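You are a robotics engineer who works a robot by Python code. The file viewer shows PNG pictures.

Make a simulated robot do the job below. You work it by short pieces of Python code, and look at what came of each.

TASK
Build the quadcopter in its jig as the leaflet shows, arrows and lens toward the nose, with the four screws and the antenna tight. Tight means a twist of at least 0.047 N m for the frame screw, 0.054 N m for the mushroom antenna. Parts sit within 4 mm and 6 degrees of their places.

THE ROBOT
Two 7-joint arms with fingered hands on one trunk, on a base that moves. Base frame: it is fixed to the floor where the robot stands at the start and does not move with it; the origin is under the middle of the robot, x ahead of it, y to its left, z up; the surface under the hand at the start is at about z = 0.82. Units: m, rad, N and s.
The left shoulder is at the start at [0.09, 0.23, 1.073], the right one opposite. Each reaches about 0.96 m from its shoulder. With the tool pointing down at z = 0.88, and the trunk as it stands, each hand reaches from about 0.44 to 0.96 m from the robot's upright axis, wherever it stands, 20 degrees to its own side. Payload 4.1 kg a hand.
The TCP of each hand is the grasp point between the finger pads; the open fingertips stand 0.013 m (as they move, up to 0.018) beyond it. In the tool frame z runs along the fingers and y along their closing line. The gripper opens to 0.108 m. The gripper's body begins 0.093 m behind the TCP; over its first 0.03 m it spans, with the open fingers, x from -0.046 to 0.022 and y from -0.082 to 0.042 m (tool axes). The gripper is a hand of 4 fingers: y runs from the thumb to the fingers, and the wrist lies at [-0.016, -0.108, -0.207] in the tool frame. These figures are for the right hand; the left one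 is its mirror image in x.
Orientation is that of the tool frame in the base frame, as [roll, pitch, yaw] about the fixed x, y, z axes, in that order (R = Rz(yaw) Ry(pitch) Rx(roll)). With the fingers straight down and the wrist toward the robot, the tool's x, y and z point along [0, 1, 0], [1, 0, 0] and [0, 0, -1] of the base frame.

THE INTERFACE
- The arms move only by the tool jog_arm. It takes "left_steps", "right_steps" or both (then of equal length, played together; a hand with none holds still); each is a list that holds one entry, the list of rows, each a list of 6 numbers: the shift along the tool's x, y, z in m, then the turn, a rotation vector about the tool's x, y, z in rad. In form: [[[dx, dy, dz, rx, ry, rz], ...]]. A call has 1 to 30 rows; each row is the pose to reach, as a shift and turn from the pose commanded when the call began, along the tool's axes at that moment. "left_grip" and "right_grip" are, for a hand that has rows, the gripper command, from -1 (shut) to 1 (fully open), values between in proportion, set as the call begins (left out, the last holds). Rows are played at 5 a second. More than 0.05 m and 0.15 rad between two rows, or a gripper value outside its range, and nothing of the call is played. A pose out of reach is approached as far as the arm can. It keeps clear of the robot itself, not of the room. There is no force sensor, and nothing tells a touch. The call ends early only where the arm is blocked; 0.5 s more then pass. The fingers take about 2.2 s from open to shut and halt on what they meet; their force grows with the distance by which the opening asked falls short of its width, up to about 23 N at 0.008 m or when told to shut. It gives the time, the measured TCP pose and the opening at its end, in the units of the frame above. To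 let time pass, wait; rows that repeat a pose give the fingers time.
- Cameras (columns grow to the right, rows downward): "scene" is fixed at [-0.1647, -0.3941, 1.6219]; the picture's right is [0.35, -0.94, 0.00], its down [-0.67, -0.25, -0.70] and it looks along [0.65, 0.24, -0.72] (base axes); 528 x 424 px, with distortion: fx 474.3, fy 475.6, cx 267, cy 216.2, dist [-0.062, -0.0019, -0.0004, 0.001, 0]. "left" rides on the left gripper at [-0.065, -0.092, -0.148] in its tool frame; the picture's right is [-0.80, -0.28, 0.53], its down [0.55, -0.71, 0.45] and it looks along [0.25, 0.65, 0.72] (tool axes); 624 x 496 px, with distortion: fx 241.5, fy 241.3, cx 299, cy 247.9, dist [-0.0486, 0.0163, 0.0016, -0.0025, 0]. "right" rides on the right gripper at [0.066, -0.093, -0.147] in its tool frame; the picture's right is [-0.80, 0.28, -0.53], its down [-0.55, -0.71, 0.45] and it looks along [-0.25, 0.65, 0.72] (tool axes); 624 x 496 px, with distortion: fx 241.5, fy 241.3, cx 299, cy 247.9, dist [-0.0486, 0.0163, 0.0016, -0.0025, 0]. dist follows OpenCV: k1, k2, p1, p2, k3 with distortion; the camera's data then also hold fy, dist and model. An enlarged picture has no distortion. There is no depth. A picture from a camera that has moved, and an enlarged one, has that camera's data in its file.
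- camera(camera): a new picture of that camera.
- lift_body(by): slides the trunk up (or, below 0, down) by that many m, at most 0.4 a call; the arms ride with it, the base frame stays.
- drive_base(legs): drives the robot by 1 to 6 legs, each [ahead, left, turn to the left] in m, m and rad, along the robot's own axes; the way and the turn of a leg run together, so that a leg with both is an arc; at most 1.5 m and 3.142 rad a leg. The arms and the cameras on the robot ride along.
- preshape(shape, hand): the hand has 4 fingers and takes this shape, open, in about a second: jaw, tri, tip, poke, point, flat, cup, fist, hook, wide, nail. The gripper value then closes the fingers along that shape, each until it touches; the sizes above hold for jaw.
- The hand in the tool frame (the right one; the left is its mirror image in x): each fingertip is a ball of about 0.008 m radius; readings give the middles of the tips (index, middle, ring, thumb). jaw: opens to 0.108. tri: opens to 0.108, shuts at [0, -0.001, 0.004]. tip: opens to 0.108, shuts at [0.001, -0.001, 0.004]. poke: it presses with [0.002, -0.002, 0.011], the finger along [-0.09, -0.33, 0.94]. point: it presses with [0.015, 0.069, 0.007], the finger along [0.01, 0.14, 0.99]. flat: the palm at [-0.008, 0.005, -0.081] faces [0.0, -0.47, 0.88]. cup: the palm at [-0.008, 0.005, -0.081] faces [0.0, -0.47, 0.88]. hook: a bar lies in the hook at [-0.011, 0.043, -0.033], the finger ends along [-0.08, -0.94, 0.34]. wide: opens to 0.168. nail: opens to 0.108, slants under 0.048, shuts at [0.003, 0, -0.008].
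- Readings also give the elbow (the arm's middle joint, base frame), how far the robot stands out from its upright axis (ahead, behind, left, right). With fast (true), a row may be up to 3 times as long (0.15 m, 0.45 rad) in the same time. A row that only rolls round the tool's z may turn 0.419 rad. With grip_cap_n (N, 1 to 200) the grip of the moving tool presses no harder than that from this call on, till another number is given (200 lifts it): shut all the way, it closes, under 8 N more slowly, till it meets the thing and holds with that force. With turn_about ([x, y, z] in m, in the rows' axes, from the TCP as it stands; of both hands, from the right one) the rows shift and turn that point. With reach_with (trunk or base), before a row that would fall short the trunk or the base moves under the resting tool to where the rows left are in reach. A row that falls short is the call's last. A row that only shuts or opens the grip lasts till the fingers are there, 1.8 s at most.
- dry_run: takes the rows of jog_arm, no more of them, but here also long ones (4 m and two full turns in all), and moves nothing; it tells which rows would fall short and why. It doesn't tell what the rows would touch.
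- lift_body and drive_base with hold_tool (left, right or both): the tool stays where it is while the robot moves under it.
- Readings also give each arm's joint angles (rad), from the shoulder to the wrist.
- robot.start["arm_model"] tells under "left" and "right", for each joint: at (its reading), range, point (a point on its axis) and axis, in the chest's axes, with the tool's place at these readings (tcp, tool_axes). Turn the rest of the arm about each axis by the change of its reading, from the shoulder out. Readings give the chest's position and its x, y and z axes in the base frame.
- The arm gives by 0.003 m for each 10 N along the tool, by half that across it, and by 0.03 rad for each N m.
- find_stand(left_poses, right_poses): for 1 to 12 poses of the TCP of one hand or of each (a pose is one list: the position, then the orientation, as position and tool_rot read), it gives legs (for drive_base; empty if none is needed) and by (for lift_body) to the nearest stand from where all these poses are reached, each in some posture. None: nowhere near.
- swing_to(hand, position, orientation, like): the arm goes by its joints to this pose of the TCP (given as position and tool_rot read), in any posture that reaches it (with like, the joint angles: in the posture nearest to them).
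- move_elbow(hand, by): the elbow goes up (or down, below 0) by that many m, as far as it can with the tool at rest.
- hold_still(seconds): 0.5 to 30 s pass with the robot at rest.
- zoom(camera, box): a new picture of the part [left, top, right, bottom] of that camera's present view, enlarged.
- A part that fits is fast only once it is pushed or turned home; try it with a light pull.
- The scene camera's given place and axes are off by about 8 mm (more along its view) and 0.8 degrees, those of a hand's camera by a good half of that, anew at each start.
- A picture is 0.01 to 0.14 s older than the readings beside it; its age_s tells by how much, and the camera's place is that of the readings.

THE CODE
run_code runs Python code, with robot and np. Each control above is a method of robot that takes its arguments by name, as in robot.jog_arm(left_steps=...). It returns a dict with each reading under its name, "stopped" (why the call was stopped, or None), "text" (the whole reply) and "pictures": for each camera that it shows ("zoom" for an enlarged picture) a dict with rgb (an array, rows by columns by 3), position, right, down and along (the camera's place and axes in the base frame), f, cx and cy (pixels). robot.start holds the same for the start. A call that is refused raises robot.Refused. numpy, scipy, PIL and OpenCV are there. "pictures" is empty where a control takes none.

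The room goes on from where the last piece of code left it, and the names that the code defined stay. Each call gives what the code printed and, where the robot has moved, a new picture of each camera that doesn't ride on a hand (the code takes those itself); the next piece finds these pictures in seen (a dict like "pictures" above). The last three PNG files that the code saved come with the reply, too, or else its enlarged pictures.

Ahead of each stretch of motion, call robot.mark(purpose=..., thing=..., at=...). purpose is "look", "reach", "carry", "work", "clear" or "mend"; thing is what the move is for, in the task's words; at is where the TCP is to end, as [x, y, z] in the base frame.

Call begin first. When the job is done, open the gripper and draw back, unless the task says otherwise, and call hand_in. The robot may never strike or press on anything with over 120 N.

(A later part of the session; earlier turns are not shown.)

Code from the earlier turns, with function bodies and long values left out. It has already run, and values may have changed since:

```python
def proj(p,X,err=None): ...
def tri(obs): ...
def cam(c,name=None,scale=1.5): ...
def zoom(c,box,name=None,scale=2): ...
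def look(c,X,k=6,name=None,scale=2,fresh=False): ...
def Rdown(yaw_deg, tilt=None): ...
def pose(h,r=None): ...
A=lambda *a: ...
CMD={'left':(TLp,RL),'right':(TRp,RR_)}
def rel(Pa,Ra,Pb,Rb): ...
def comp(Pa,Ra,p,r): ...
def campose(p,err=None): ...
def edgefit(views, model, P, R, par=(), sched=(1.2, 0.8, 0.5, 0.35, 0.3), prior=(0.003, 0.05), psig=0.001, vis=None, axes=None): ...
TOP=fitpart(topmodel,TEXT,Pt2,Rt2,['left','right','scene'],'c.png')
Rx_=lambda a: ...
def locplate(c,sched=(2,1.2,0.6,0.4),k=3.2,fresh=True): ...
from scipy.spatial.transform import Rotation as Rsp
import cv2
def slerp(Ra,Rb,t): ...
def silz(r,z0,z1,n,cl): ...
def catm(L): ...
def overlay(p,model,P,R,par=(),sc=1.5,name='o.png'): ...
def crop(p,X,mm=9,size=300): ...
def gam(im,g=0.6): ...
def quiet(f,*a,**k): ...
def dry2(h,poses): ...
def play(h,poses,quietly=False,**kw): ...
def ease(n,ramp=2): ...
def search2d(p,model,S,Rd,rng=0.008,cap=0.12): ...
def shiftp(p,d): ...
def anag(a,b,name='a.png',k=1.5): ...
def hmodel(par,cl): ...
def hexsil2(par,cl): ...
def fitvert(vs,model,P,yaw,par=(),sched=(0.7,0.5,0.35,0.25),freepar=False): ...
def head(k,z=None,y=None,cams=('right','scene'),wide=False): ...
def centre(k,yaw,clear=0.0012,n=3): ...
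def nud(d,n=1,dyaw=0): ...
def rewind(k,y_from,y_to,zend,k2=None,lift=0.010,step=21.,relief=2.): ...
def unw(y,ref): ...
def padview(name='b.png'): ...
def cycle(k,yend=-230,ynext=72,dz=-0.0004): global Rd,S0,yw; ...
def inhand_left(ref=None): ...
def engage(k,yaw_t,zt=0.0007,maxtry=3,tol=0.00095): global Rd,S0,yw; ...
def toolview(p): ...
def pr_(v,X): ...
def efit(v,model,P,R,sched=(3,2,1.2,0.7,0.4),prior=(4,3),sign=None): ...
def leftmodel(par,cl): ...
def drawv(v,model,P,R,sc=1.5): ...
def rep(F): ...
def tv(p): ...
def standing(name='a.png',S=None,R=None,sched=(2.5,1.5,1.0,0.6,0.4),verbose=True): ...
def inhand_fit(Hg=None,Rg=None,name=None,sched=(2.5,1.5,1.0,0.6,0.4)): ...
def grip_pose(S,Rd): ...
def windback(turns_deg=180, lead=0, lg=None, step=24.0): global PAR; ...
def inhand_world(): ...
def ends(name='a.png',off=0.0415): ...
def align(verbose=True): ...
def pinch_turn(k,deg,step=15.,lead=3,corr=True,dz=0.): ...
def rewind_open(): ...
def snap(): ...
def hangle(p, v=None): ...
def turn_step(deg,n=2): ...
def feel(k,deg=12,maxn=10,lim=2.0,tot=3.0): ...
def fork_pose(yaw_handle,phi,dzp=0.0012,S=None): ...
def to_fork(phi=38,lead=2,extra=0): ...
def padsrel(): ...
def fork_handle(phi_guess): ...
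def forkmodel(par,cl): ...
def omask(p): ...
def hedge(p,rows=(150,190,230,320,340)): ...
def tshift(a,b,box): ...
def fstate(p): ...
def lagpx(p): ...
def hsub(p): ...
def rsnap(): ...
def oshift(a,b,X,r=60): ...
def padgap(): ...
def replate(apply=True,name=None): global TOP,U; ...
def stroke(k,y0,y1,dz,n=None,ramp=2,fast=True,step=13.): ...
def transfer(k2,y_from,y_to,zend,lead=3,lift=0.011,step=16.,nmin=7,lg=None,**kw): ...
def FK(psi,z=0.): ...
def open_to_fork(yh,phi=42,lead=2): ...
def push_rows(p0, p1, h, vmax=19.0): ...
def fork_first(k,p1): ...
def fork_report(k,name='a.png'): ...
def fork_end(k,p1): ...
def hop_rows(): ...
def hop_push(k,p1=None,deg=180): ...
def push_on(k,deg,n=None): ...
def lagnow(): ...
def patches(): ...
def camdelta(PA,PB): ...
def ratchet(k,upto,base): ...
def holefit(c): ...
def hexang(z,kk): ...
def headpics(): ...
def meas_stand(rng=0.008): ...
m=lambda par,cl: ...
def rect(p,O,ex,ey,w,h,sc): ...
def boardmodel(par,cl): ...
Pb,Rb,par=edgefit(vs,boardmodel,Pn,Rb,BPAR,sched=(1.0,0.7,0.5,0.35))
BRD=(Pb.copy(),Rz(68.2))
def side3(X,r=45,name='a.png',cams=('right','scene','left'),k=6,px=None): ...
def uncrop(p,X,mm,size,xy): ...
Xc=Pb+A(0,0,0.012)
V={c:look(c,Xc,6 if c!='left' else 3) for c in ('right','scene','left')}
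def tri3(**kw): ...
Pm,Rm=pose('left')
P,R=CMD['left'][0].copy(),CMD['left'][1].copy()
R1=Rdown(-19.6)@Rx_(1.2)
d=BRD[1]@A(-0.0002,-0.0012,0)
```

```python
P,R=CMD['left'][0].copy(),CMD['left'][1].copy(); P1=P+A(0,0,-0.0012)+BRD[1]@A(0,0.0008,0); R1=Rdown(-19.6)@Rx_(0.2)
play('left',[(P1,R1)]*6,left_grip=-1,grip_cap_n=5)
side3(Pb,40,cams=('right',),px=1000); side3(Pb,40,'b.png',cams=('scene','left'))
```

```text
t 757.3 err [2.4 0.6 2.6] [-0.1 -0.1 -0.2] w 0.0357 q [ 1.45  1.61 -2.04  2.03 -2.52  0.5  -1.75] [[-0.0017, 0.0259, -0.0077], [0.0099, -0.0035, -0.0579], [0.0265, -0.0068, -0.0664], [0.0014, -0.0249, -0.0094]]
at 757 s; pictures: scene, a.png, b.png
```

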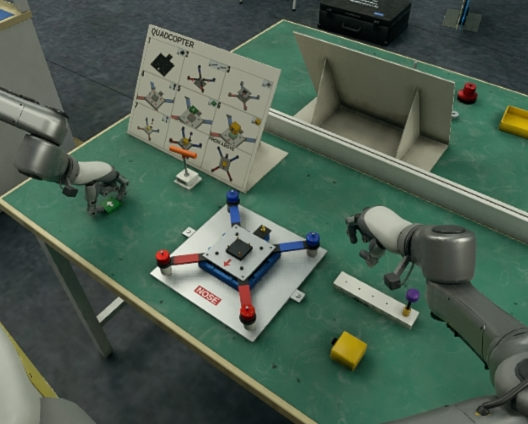

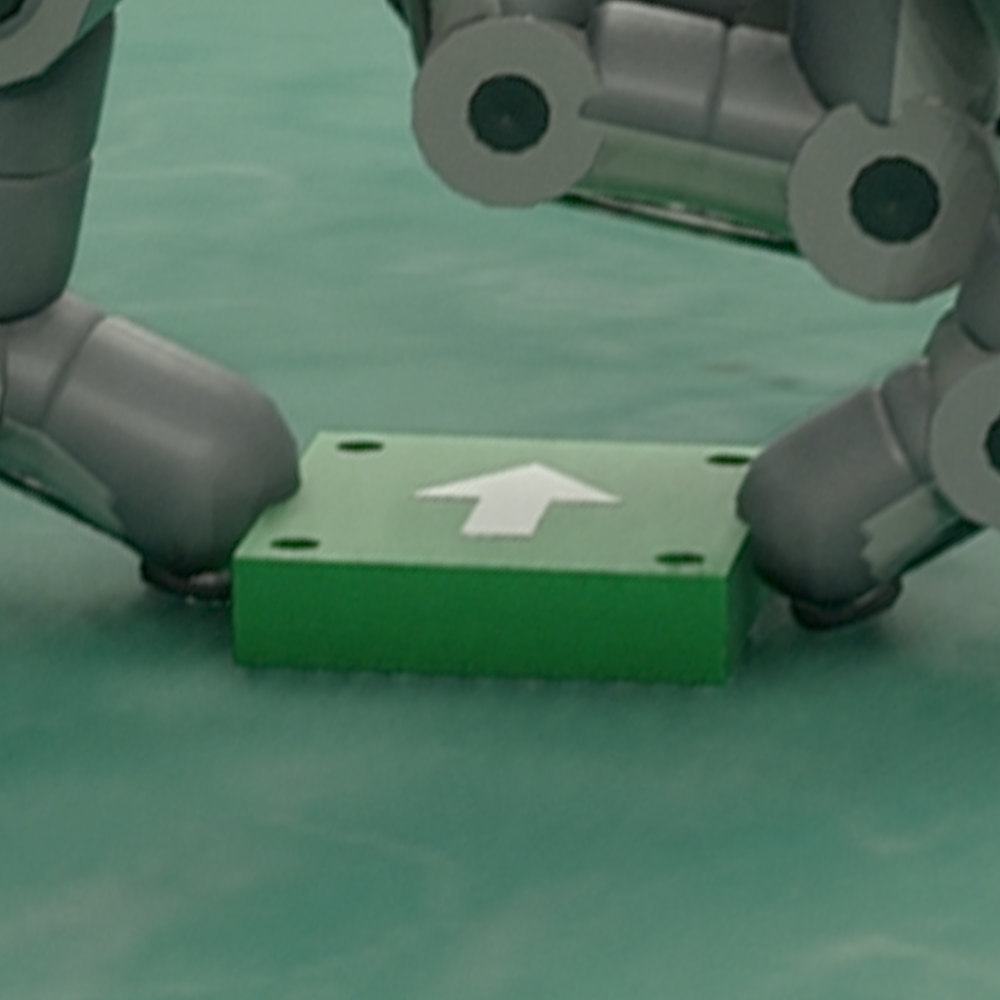

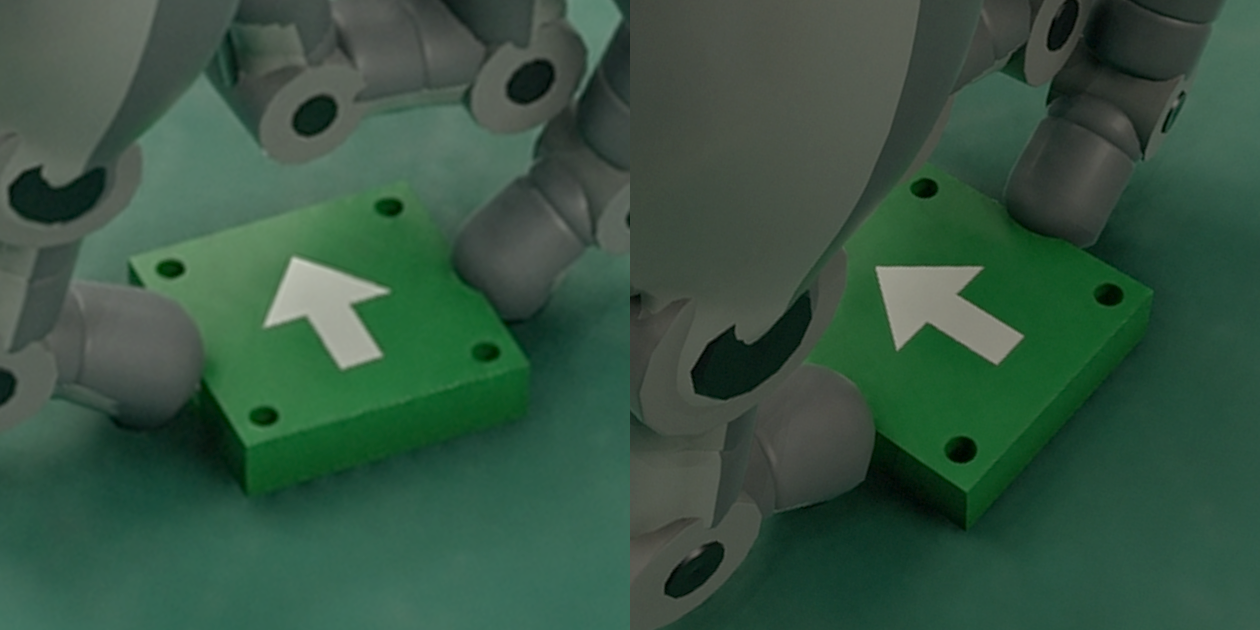

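```python
replate(); cam('right'); quiet(locplate,'right')
def pinmodel(par,cl):
    a,r,h=par; L=[]
    for sx in(-1,1):
        for sy in(-1,1):
            o=A(sx*a,sy*a,0)
            for M,T in silz(r,0.011,h-0.002,6,cl-o): L.append((M+o,T))
            v=(cl-o-A(0,0,h-r)); v/=np.linalg.norm(v); e=np.cross(v,A(0,0,1)); e/=np.linalg.norm(e); u=np.cross(e,v); th=np.linspace(0.3,np.pi-0.3,7)
            L.append((o+A(0,0,h-r)+r*(np.cos(th)[:,None]*e+np.sin(th)[:,None]*u),-np.sin(th)[:,None]*e+np.cos(th)[:,None]*u))
    return catm(L)
vs=[look(c,TOP[0]+A(0,0,0.015),6) for c in ('right','scene')]
Pp,Rpn,pp=edgefit(vs,pinmodel,TOP[0],TOP[1],A(0.0152,0.0014,0.022),sched=(0.8,0.5,0.35),prior=(0.001,0.01)); print((Pp-TOP[0])*1000,np.degrees(np.arctan2(TOP[1][1,0],TOP[1][0,0])))
cv2.imwrite('a.png',np.hstack([cv2.resize(overlay(v,pinmodel,Pp,Rpn,par=pp,sc=1,name=None),(624,496)) for v in vs]))
X=TOP[0]+TOP[1]@A(0.0152,-0.0152*-1,0.018); cv2.imwrite('b.png',np.hstack([gam(crop(look(c,X,6),X,9,400),0.7) for c in ('right','scene')]))
def boardfit(P,R,name='c.png',cams=('right','scene','left'),rng=0.006,sched=(1.2,0.8,0.5,0.35),prior=(0.003,0.08),tieplate=False):
    cam('right'); quiet(locplate,'right')
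    if 'left' in cams: cam('left')
    vs=[look(c,P,6 if c!='left' else 4) for c in cams]; m=lambda par,cl:boardmodel((),cl)
    ds=[search2d(p,m,P,R,rng) for p in vs[:2]]; Pn,e=tri([(p,proj(p,P)+d) for p,(d,_) in zip(vs,ds)])
    (P1,R1,_),s=quiet(edgefit,vs[:2],m,Pn,R,sched=sched,prior=prior)
    if 'left' in cams:
        d,s_=search2d(vs[2],m,P1,R1,0.006); vs[2]=shiftp(vs[2],d); (P1,R1,_),s=quiet(edgefit,vs,m,P1,R1,sched=sched[1:],prior=prior)
    print([round(d[1],2) for d in ds],'gap %.1f'%(e[0]*1000),s.strip())
    if name: cv2.imwrite(name,np.hstack([cv2.resize(overlay(v,m,P1,R1,sc=1,name=None),(468,372)) for v in vs]))
    return P1,R1
B1=boardfit(BRD[0]+BRD[1]@A(0,-0.0016,0),BRD[1]); HB=rel(*CMD['left'],*B1); print(HB[0]*1000)
```

```text
fit: [('scene', 286, 0.08)] P [ 0.4061  shift [-0.01 -0.05  0.  ] turn 0.00
 fit: [('right', 76, 0.03), ('scene', 73, 0.06)] P [ 0.4069 -0.1082  0.8649] ypr [163.33   0.17   0.07] [15.22  1.4  21.98]
[-0.1332 -0.2041 -0.0279] 163.3611745414325
[np.float64(0.78), np.float64(0.82)] gap 0.4 fit: [('right', 146, 0.14), ('scene', 144, 0.17), ('left', 114, 0.09)] P [0.4626 0.2516 0.8298] ypr [68.55 -0.2  -0.3 ]
[  0.142    2.339  -10.9838]
at 757 s; pictures: a.png, b.png, c.png
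```

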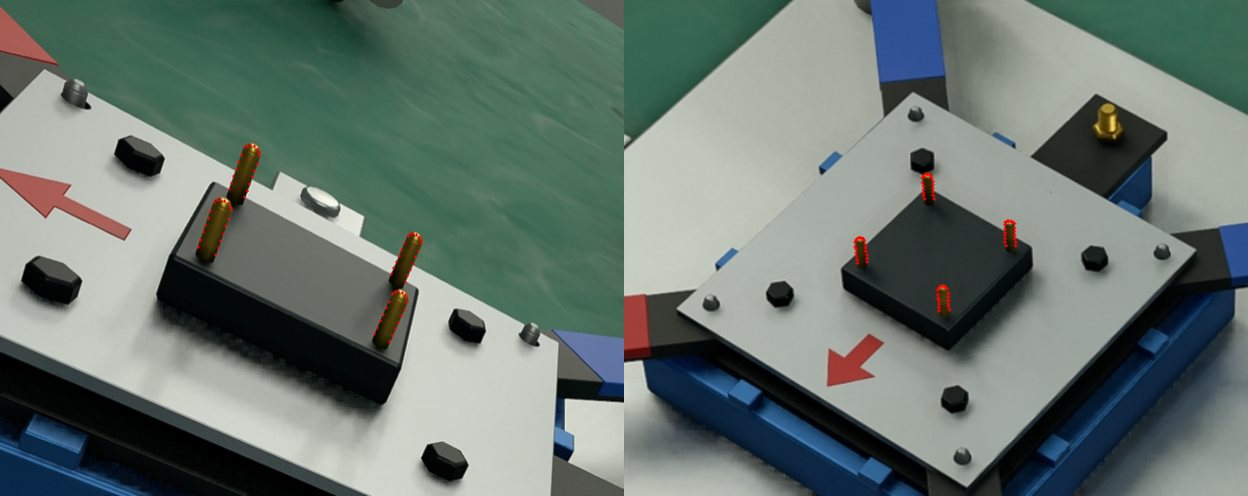

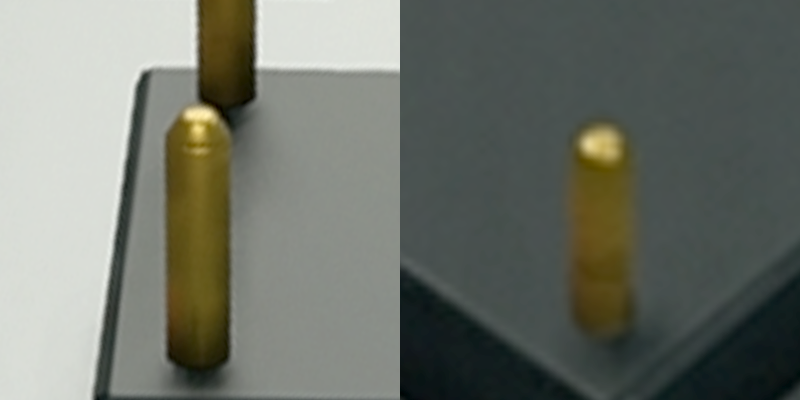

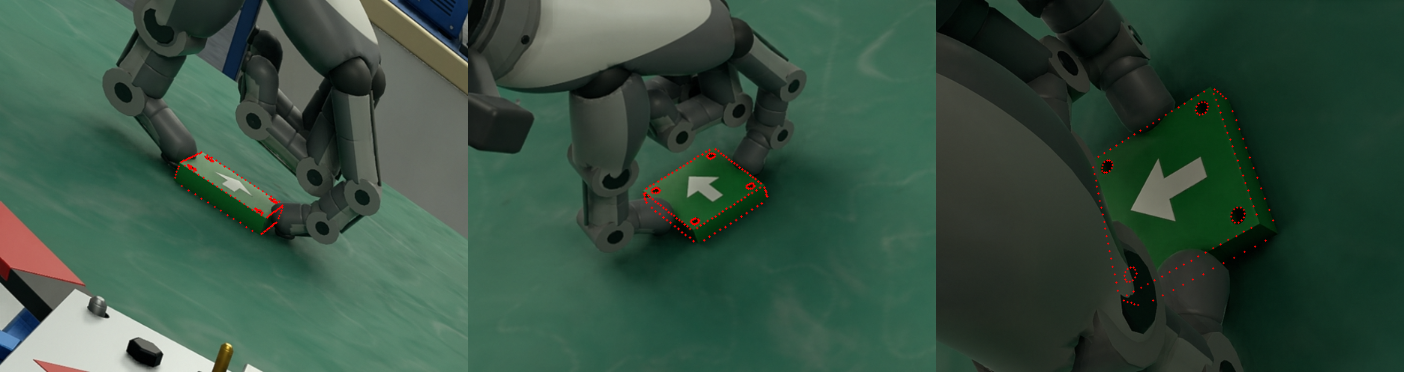

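```python
PINS=(Pp.copy(),TOP[1].copy()); BOXB=[235,195,375,307]; ZB0=zoom('left',BOXB)
robot.mark(purpose='carry',thing='green board onto the four brass pins',at=(PINS[0]+A(0,0,0.009)).tolist())
P,R=CMD['left'][0].copy(),CMD['left'][1].copy()
play('left',[(P+A(0,0,z),R) for z in (0.006,0.014)])
ZB1=zoom('left',BOXB); anag(ZB0,ZB1,'b.png',1.2)
B2=boardfit(*comp(*CMD['left'],*HB)); H2=rel(*CMD['left'],*B2); print(H2[0]*1000,np.degrees(Rsp.from_matrix(H2[1]@HB[1].T).as_rotvec()).round(1))
side3(B2[0],40,cams=('right',),px=1000)
```

```text
t 758.1 err [1.3 0.4 1.9] [-0.1 -0.1 -0.2] w 0.0351 q [ 1.49  1.64 -2.07  2.04 -2.46  0.49 -1.81] [[-0.001, 0.0251, -0.0083], [0.0093, -0.0046, -0.0618], [0.0269, -0.0064, -0.0687], [0.0002, -0.0259, -0.0095]]
[np.float64(0.8), np.float64(0.83)] gap 0.2 fit: [('right', 147, 0.23), ('scene', 144, 0.14), ('left', 116, 0.07)] P [0.4619 0.2522 0.8431] ypr [68.35 -0.02 -0.59]
[  0.4011   1.4711 -10.3428] [-0.3 -0.2  0.2]
at 758 s; pictures: scene, b.png, c.png, a.png
```

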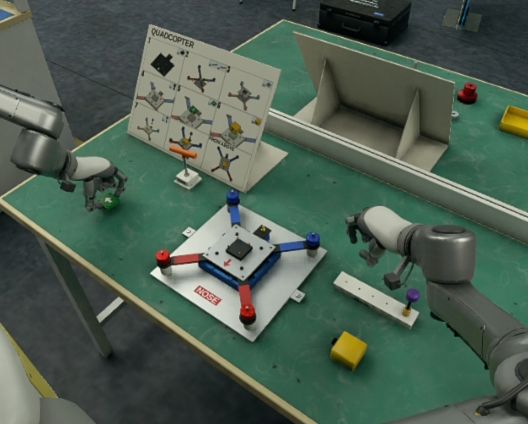

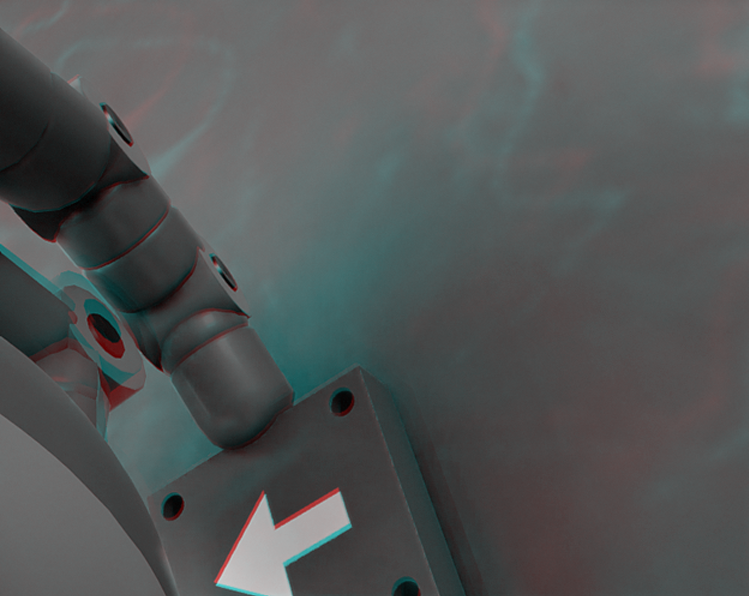

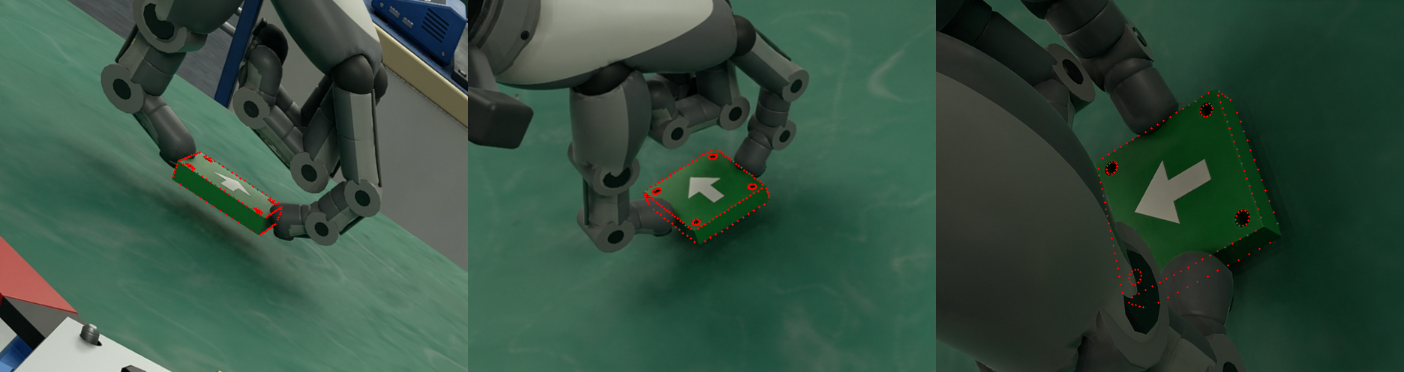

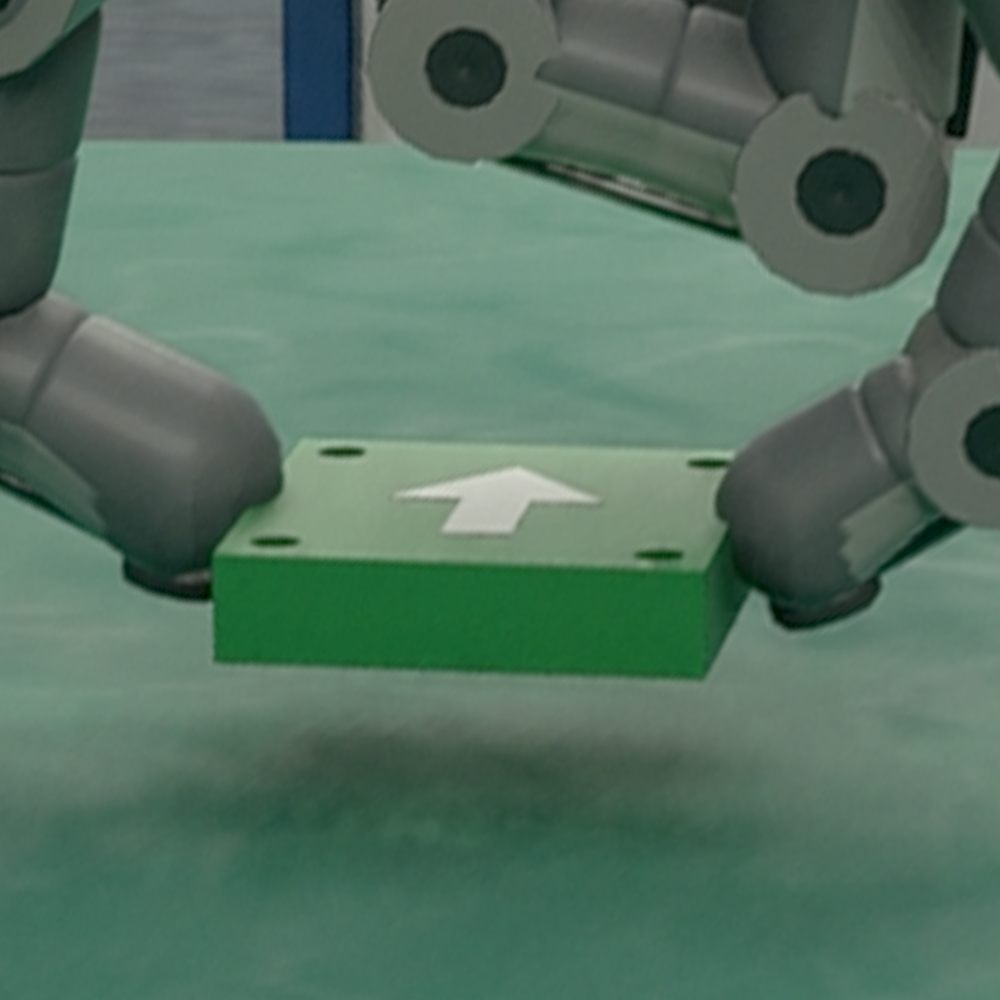

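```python
HB=H2
def hand_b(P,R): Rh=R@HB[1].T; return P-Rh@HB[0],Rh
Pe=PINS[0]+A(0,0,0.022+0.005+0.00905); P0_,R0_=B2; ps=[]
for t in ease(12,3):
    Q=P0_+(Pe-P0_)*min(1,t/0.97); Q[2]=P0_[2]+(0.918-P0_[2])*np.sin(min(1,t/0.5)*np.pi/2)+(Pe[2]-0.918)*np.clip((t-0.8)/0.2,0,1)**1.5
    ps.append(hand_b(Q,slerp(R0_,PINS[1],t)))
dr=dry2('left',ps); print(dr)
def brep(B): print('board-pins mm',((B[0]-PINS[0]-A(0,0,0.03105))*1000).round(2),'rot',np.degrees(Rsp.from_matrix(B[1]@PINS[1].T).as_rotvec()).round(2))
if 'every row' in dr:
    play('left',ps,fast=True); ZB2=zoom('left',BOXB); anag(ZB1,ZB2,'b.png',1.2)
    B3=boardfit(*comp(*CMD['left'],*HB)); brep(B3); side3(B3[0]-A(0,0,0.008),36,cams=('right','scene'))
```

```text
every row is in reach
 t 761.6 err [ 1.5  0.6 -1.5] [-0.1 -0.4  0.1] w 0.0352 q [ 1.65  0.48 -1.76  1.42 -1.53  1.74 -0.25] [[-0.001, 0.0251, -0.0083], [0.0093, -0.0046, -0.0618], [0.0269, -0.0064, -0.0687], [0.0002, -0.0259, -0.0095]]
[np.float64(0.71), np.float64(0.7)] gap 0.2 fit: [('right', 120, 0.06), ('scene', 138, 0.09), ('left', 116, 0.11)] P [ 0.4085 -0.1099  0.899 ] ypr [163.14   0.82   0.17]
board-pins mm [ 1.54 -1.64  3.04] rot [-0.37 -0.57 -0.22]
at 762 s; pictures: scene, b.png, c.png, a.png
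```

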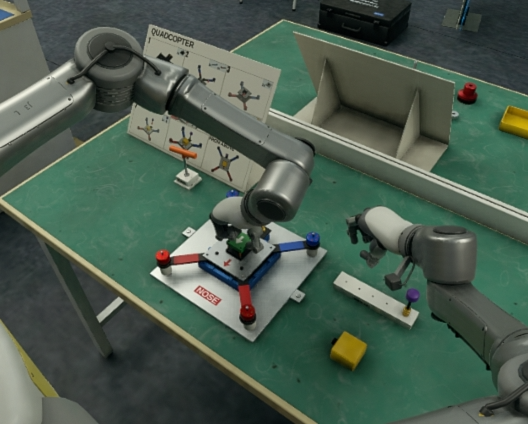

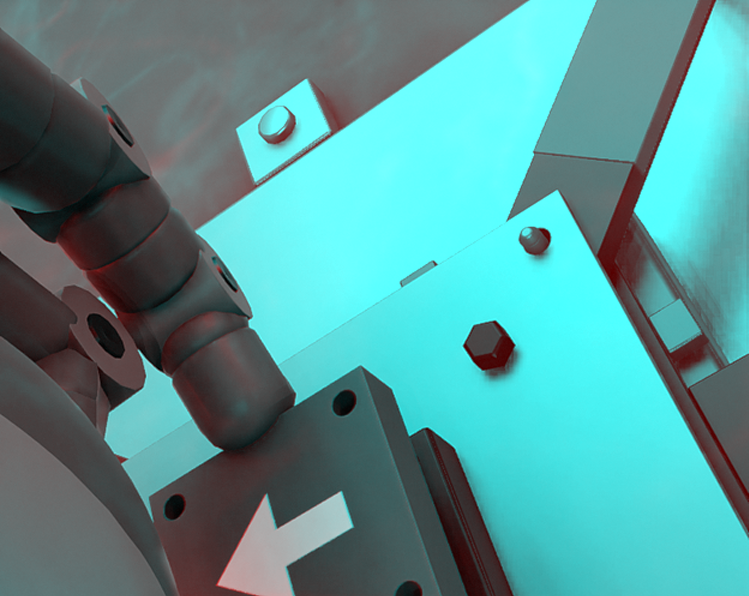

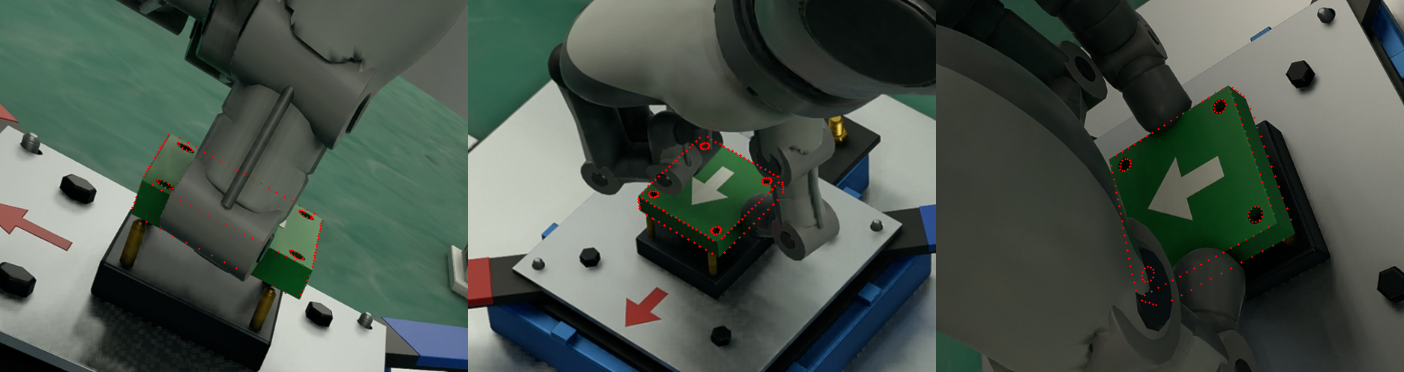

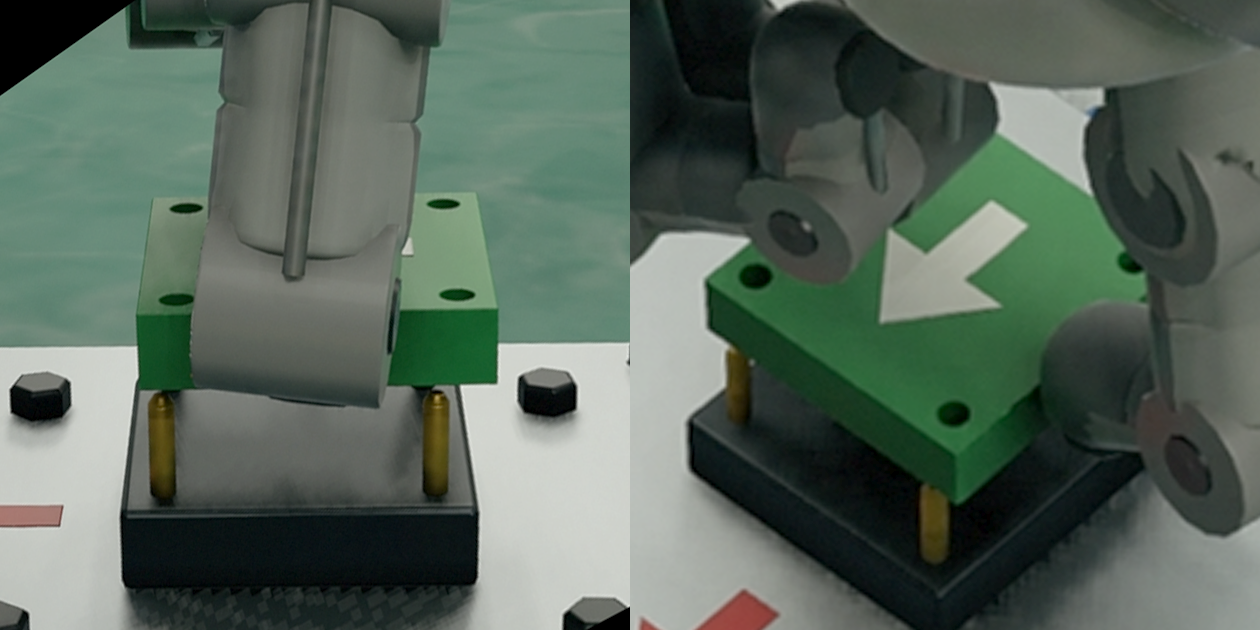

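```python
def b_to(B,h,n=2,rot=True):
    global HB
    HB=rel(*CMD['left'],*B); Pt=PINS[0]+A(0,0,0.03105+h); Rt=PINS[1] if rot else B[1]
    return [hand_b(B[0]+(Pt-B[0])*A(min(1,1.5*t),min(1,1.5*t),t),slerp(B[1],Rt,min(1,1.5*t))) for t in np.arange(1,n+1)/n]
play('left',b_to(B3,0.0016)); B4=boardfit(*comp(*CMD['left'],*HB),rng=0.003); brep(B4); side3(B4[0]-A(0,0,0.008),36,cams=('right','scene'))
```

```text
t 762.1 err [ 1.2  0.6 -0.4] [-0.2 -0.4 -0.1] w 0.0352 q [ 1.65  0.47 -1.76  1.41 -1.52  1.74 -0.26] [[-0.001, 0.0251, -0.0083], [0.0093, -0.0046, -0.0618], [0.0269, -0.0064, -0.0687], [0.0002, -0.0259, -0.0095]]
[np.float64(0.79), np.float64(0.73)] gap 0.3 fit: [('right', 122, 0.06), ('scene', 141, 0.14), ('left', 115, 0.12)] P [ 0.4066 -0.1089  0.8989] ypr [163.66  -0.02   0.21]
board-pins mm [-0.29 -0.67  2.93] rot [-0.17  0.25  0.3 ]
at 762 s; pictures: scene, c.png, a.png
```

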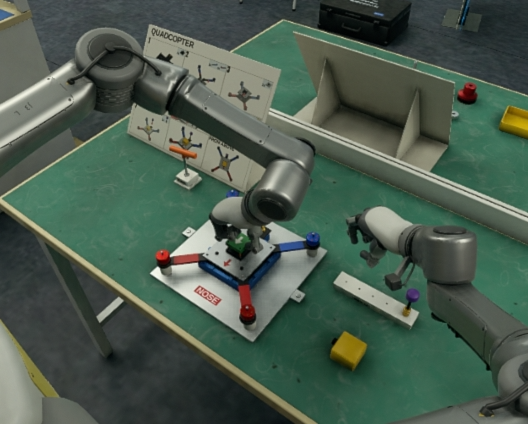

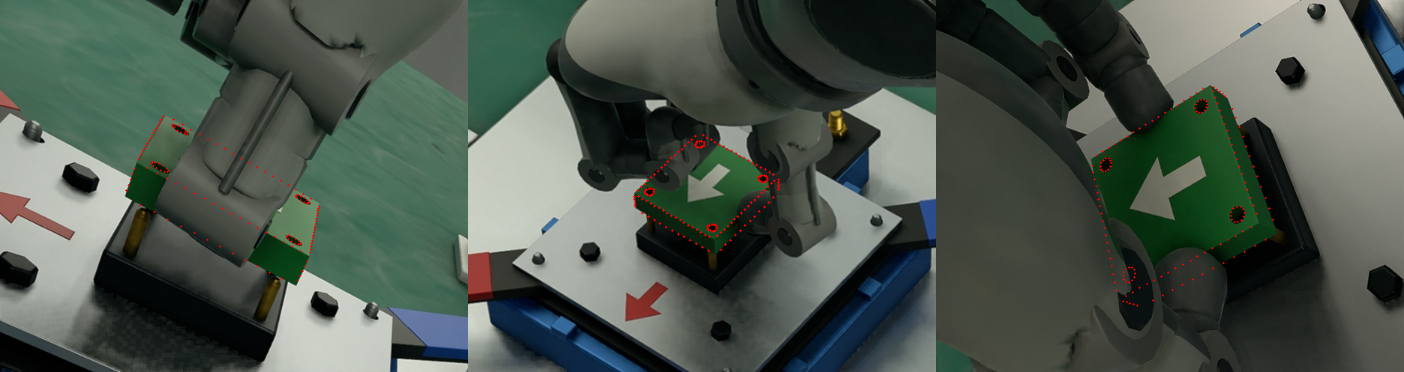

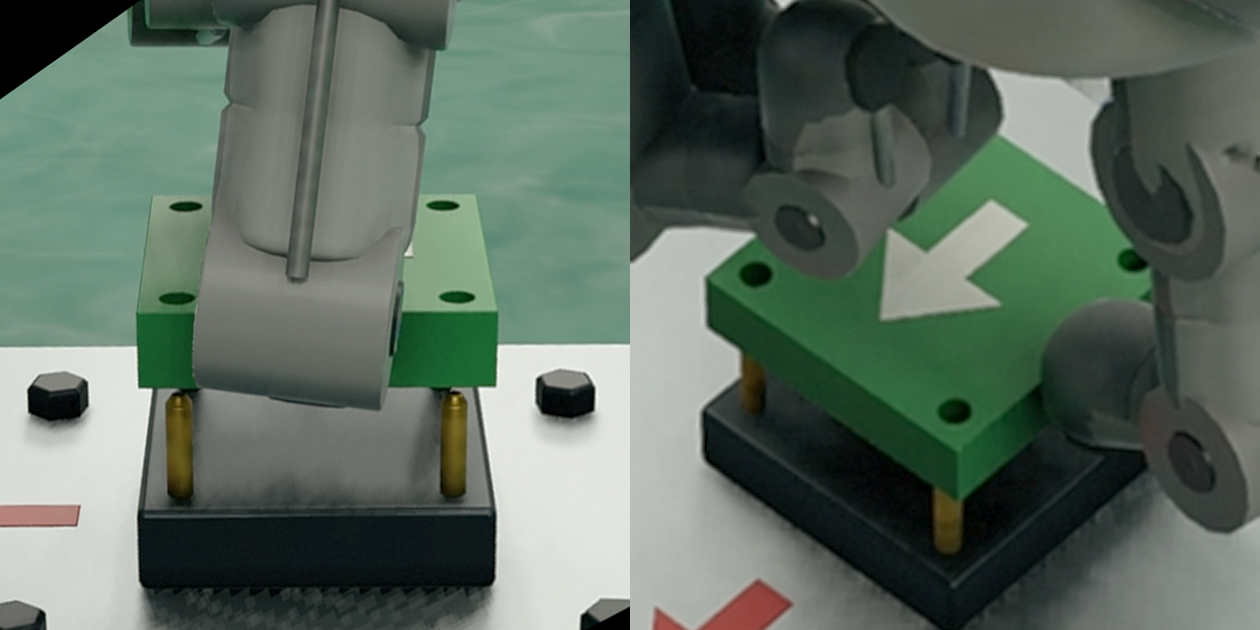

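```python
HB=rel(*CMD['left'],*B4); P,R=CMD['left'][0].copy(),CMD['left'][1].copy(); d=PINS[0]-B4[0]; d[2]=0
play('left',[(P+d*u+A(0,0,z),R) for u,z in ((1,-0.0008),(1,-0.0025),(1,-0.0045),(1,-0.0065),(1,-0.0085))])
ZB3=zoom('left',BOXB); anag(ZB2,ZB3,'b.png',1.2)
B5=boardfit(*comp(*CMD['left'],*HB),rng=0.005); brep(B5); side3(B5[0]-A(0,0,0.008),36,cams=('right','scene'))
```

```text
t 763.6 err [ 1.3 -0.3  0.7] [-0.2 -0.4 -0.1] w 0.0332 q [ 1.64  0.47 -1.77  1.41 -1.53  1.73 -0.26] [[-0.0009, 0.0229, -0.0083], [0.0101, -0.0029, -0.0607], [0.0268, -0.0049, -0.069], [-0.0004, -0.0247, -0.0095]]
[np.float64(0.56), np.float64(0.56)] gap 0.7 fit: [('right', 120, 0.07), ('scene', 143, 0.12), ('left', 119, 0.11)] P [ 0.4068 -0.1086  0.8889] ypr [163.59  -0.31  -6.25]
board-pins mm [-0.11 -0.35 -7.05] rot [ 6.1  -1.31  0.23]
at 764 s; pictures: scene, b.png, c.png, a.png
```

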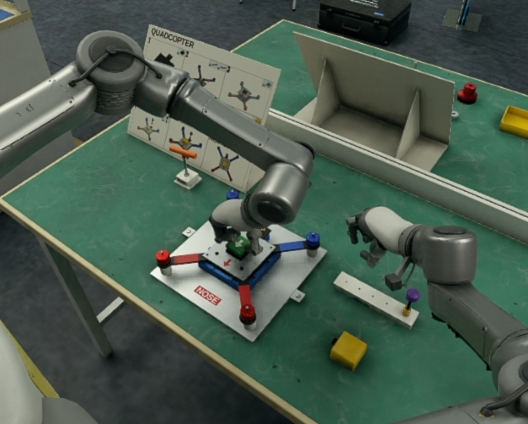

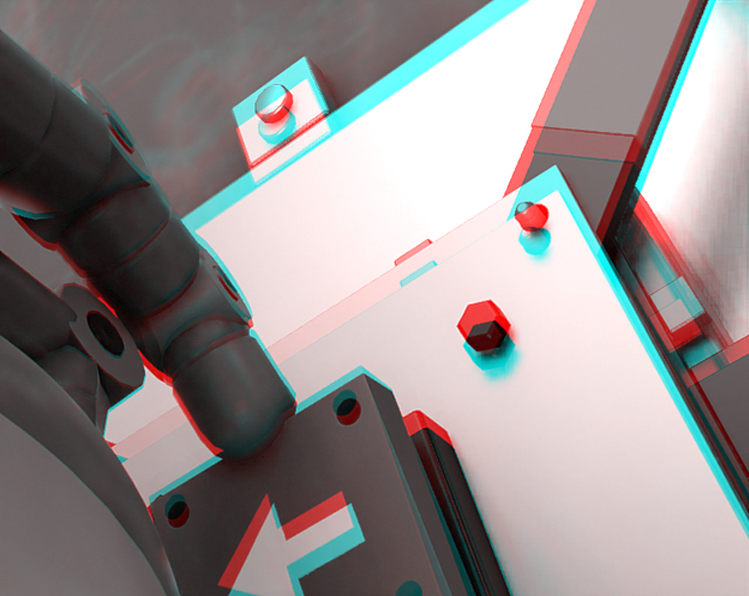

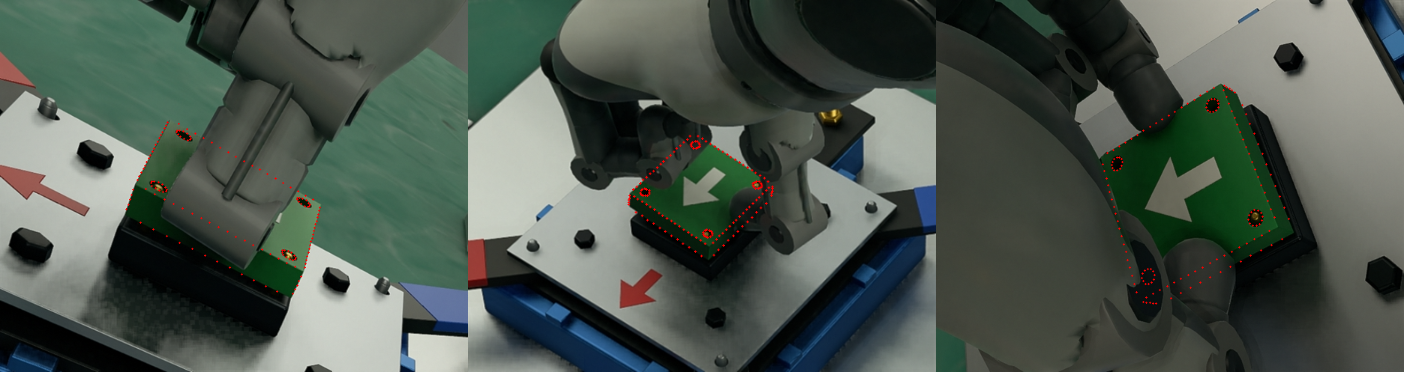

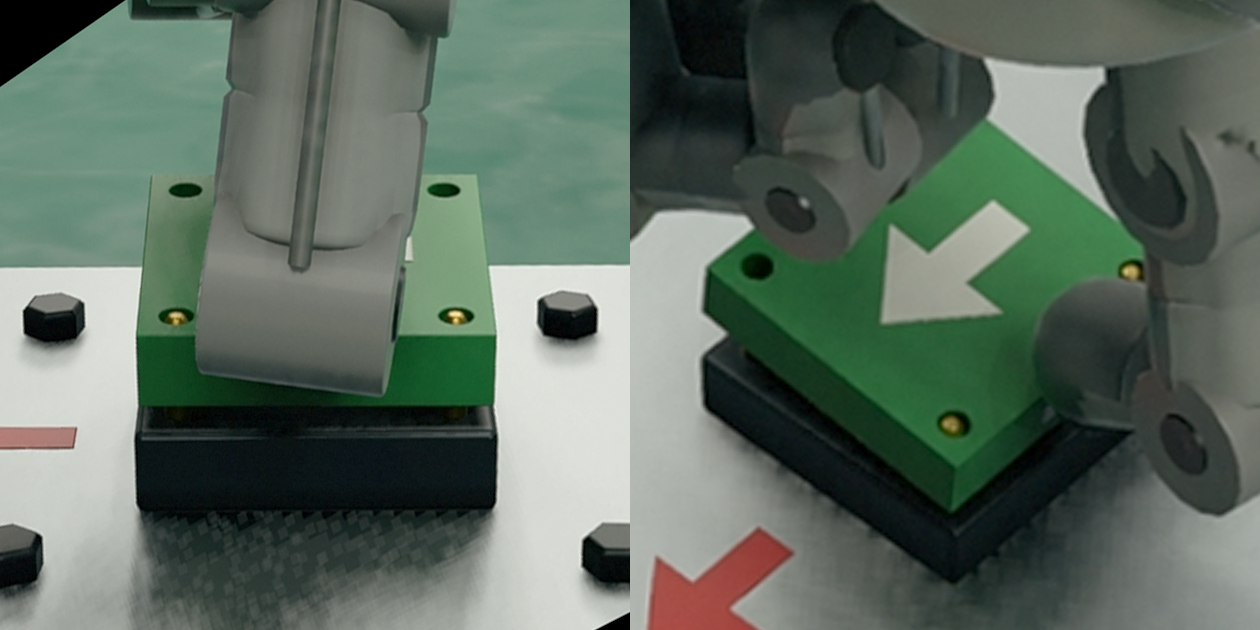

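```python
P,R=CMD['left'][0].copy(),CMD['left'][1].copy(); Xr=A(0,0,-0.008)
ps=[]
for t in (0.3,0.6,0.85,1):
    Rn=R@Rx_(4*t); ps.append((P+R@Xr-Rn@Xr+A(0,0,-0.0062*t),Rn))
play('left',ps)
B6=boardfit(PINS[0]+A(0,0,0.0195),PINS[1],rng=0.003); brep(B6); side3(B6[0]-A(0,0,0.008),36,cams=('right','scene'))
```

```text
t 764.5 err [1.8 0.3 2.5] [-0.4 -0.3  0.1] w 0.0336 q [ 1.62  0.51 -1.75  1.44 -1.54  1.68 -0.26] [[-0.0009, 0.0241, -0.0087], [0.0101, -0.0029, -0.0607], [0.0268, -0.0049, -0.069], [0.0001, -0.0252, -0.0105]]
[np.float64(0.76), np.float64(0.67)] gap 0.2 fit: [('right', 122, 0.08), ('scene', 139, 0.18), ('left', 117, 0.18)] P [ 0.407  -0.1077  0.8842] ypr [163.6    0.21  -0.7 ]
board-pins mm [  0.08   0.49 -11.77] rot [ 0.64 -0.23  0.24]
at 765 s; pictures: scene, c.png, a.png
```

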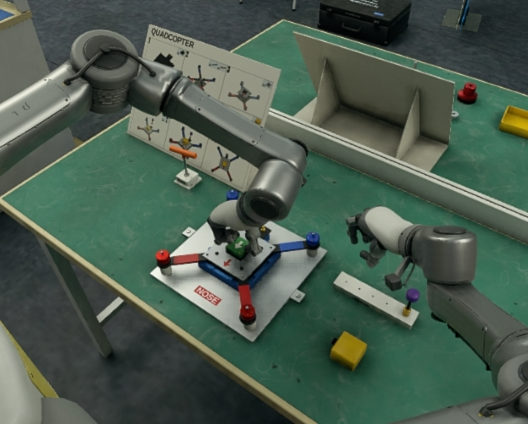

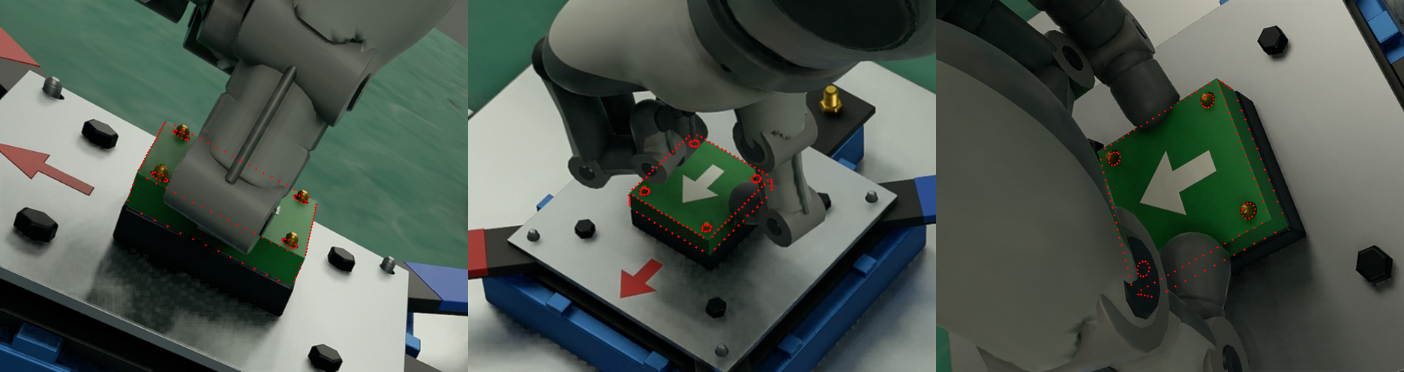

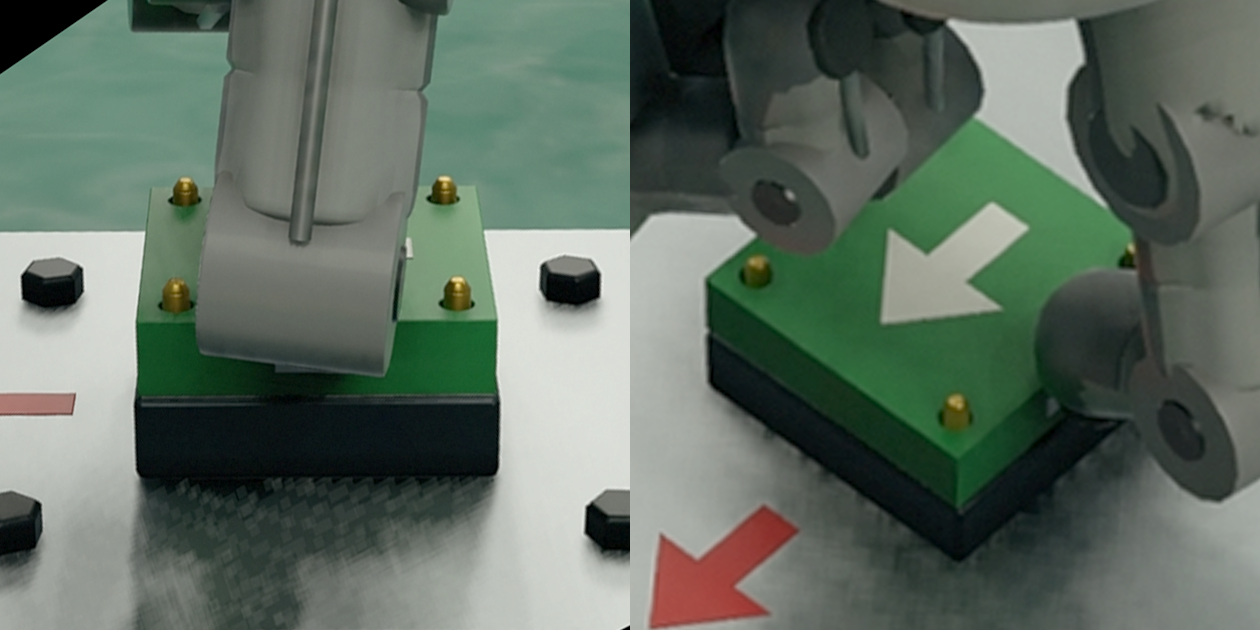

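```python
robot.mark(purpose='work',thing='green board: press home and try with a light pull',at=CMD['left'][0].tolist())
P,R=CMD['left'][0].copy(),CMD['left'][1].copy()
play('left',[(P+A(0,0,z),R) for z in (-0.002,-0.004,-0.0045)])
B7=boardfit(PINS[0]+A(0,0,0.0192),PINS[1],rng=0.002); brep(B7); side3(B7[0]-A(0,0,0.008),36,'b.png',cams=('right','scene'))
play('left',[(P+A(0,0,z),R) for z in (-0.001,0.002)])
B8=boardfit(PINS[0]+A(0,0,0.020),PINS[1],rng=0.004); brep(B8); side3(B7[0]-A(0,0,0.008),36,cams=('right','scene'))
```

```text
t 765.4 err [2.  0.2 4.3] [-0.3 -0.2  0. ] w 0.0346 q [ 1.62  0.5  -1.75  1.44 -1.54  1.68 -0.26] [[-0.0009, 0.0241, -0.0087], [0.0101, -0.0029, -0.0607], [0.0268, -0.0049, -0.069], [0.0004, -0.0246, -0.0101]]
[np.float64(0.73), np.float64(0.69)] gap 0.3 fit: [('right', 124, 0.11), ('scene', 142, 0.14), ('left', 115, 0.13)] P [ 0.4069 -0.108   0.8842] ypr [163.61   0.4   -0.15]
board-pins mm [ -0.06   0.28 -11.75] rot [ 0.05 -0.26  0.25]
 t 766.3 err [1.9 0.8 0.5] [-0.3 -0.1  0. ] w 0.0333 q [ 1.62  0.51 -1.75  1.44 -1.54  1.68 -0.26] [[-0.0024, 0.0239, -0.0084], [0.0101, -0.0029, -0.0607], [0.0268, -0.0049, -0.069], [0.0006, -0.0253, -0.0088]]
[np.float64(0.71), np.float64(0.68)] gap 0.2 fit: [('right', 120, 0.09), ('scene', 139, 0.14), ('left', 118, 0.12)] P [ 0.4068 -0.1081  0.8846] ypr [163.68   0.07  -1.59]
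board-pins mm [ -0.11   0.17 -11.35] rot [ 1.53 -0.35  0.32]
at 766 s; pictures: scene, b.png, c.png, a.png
```

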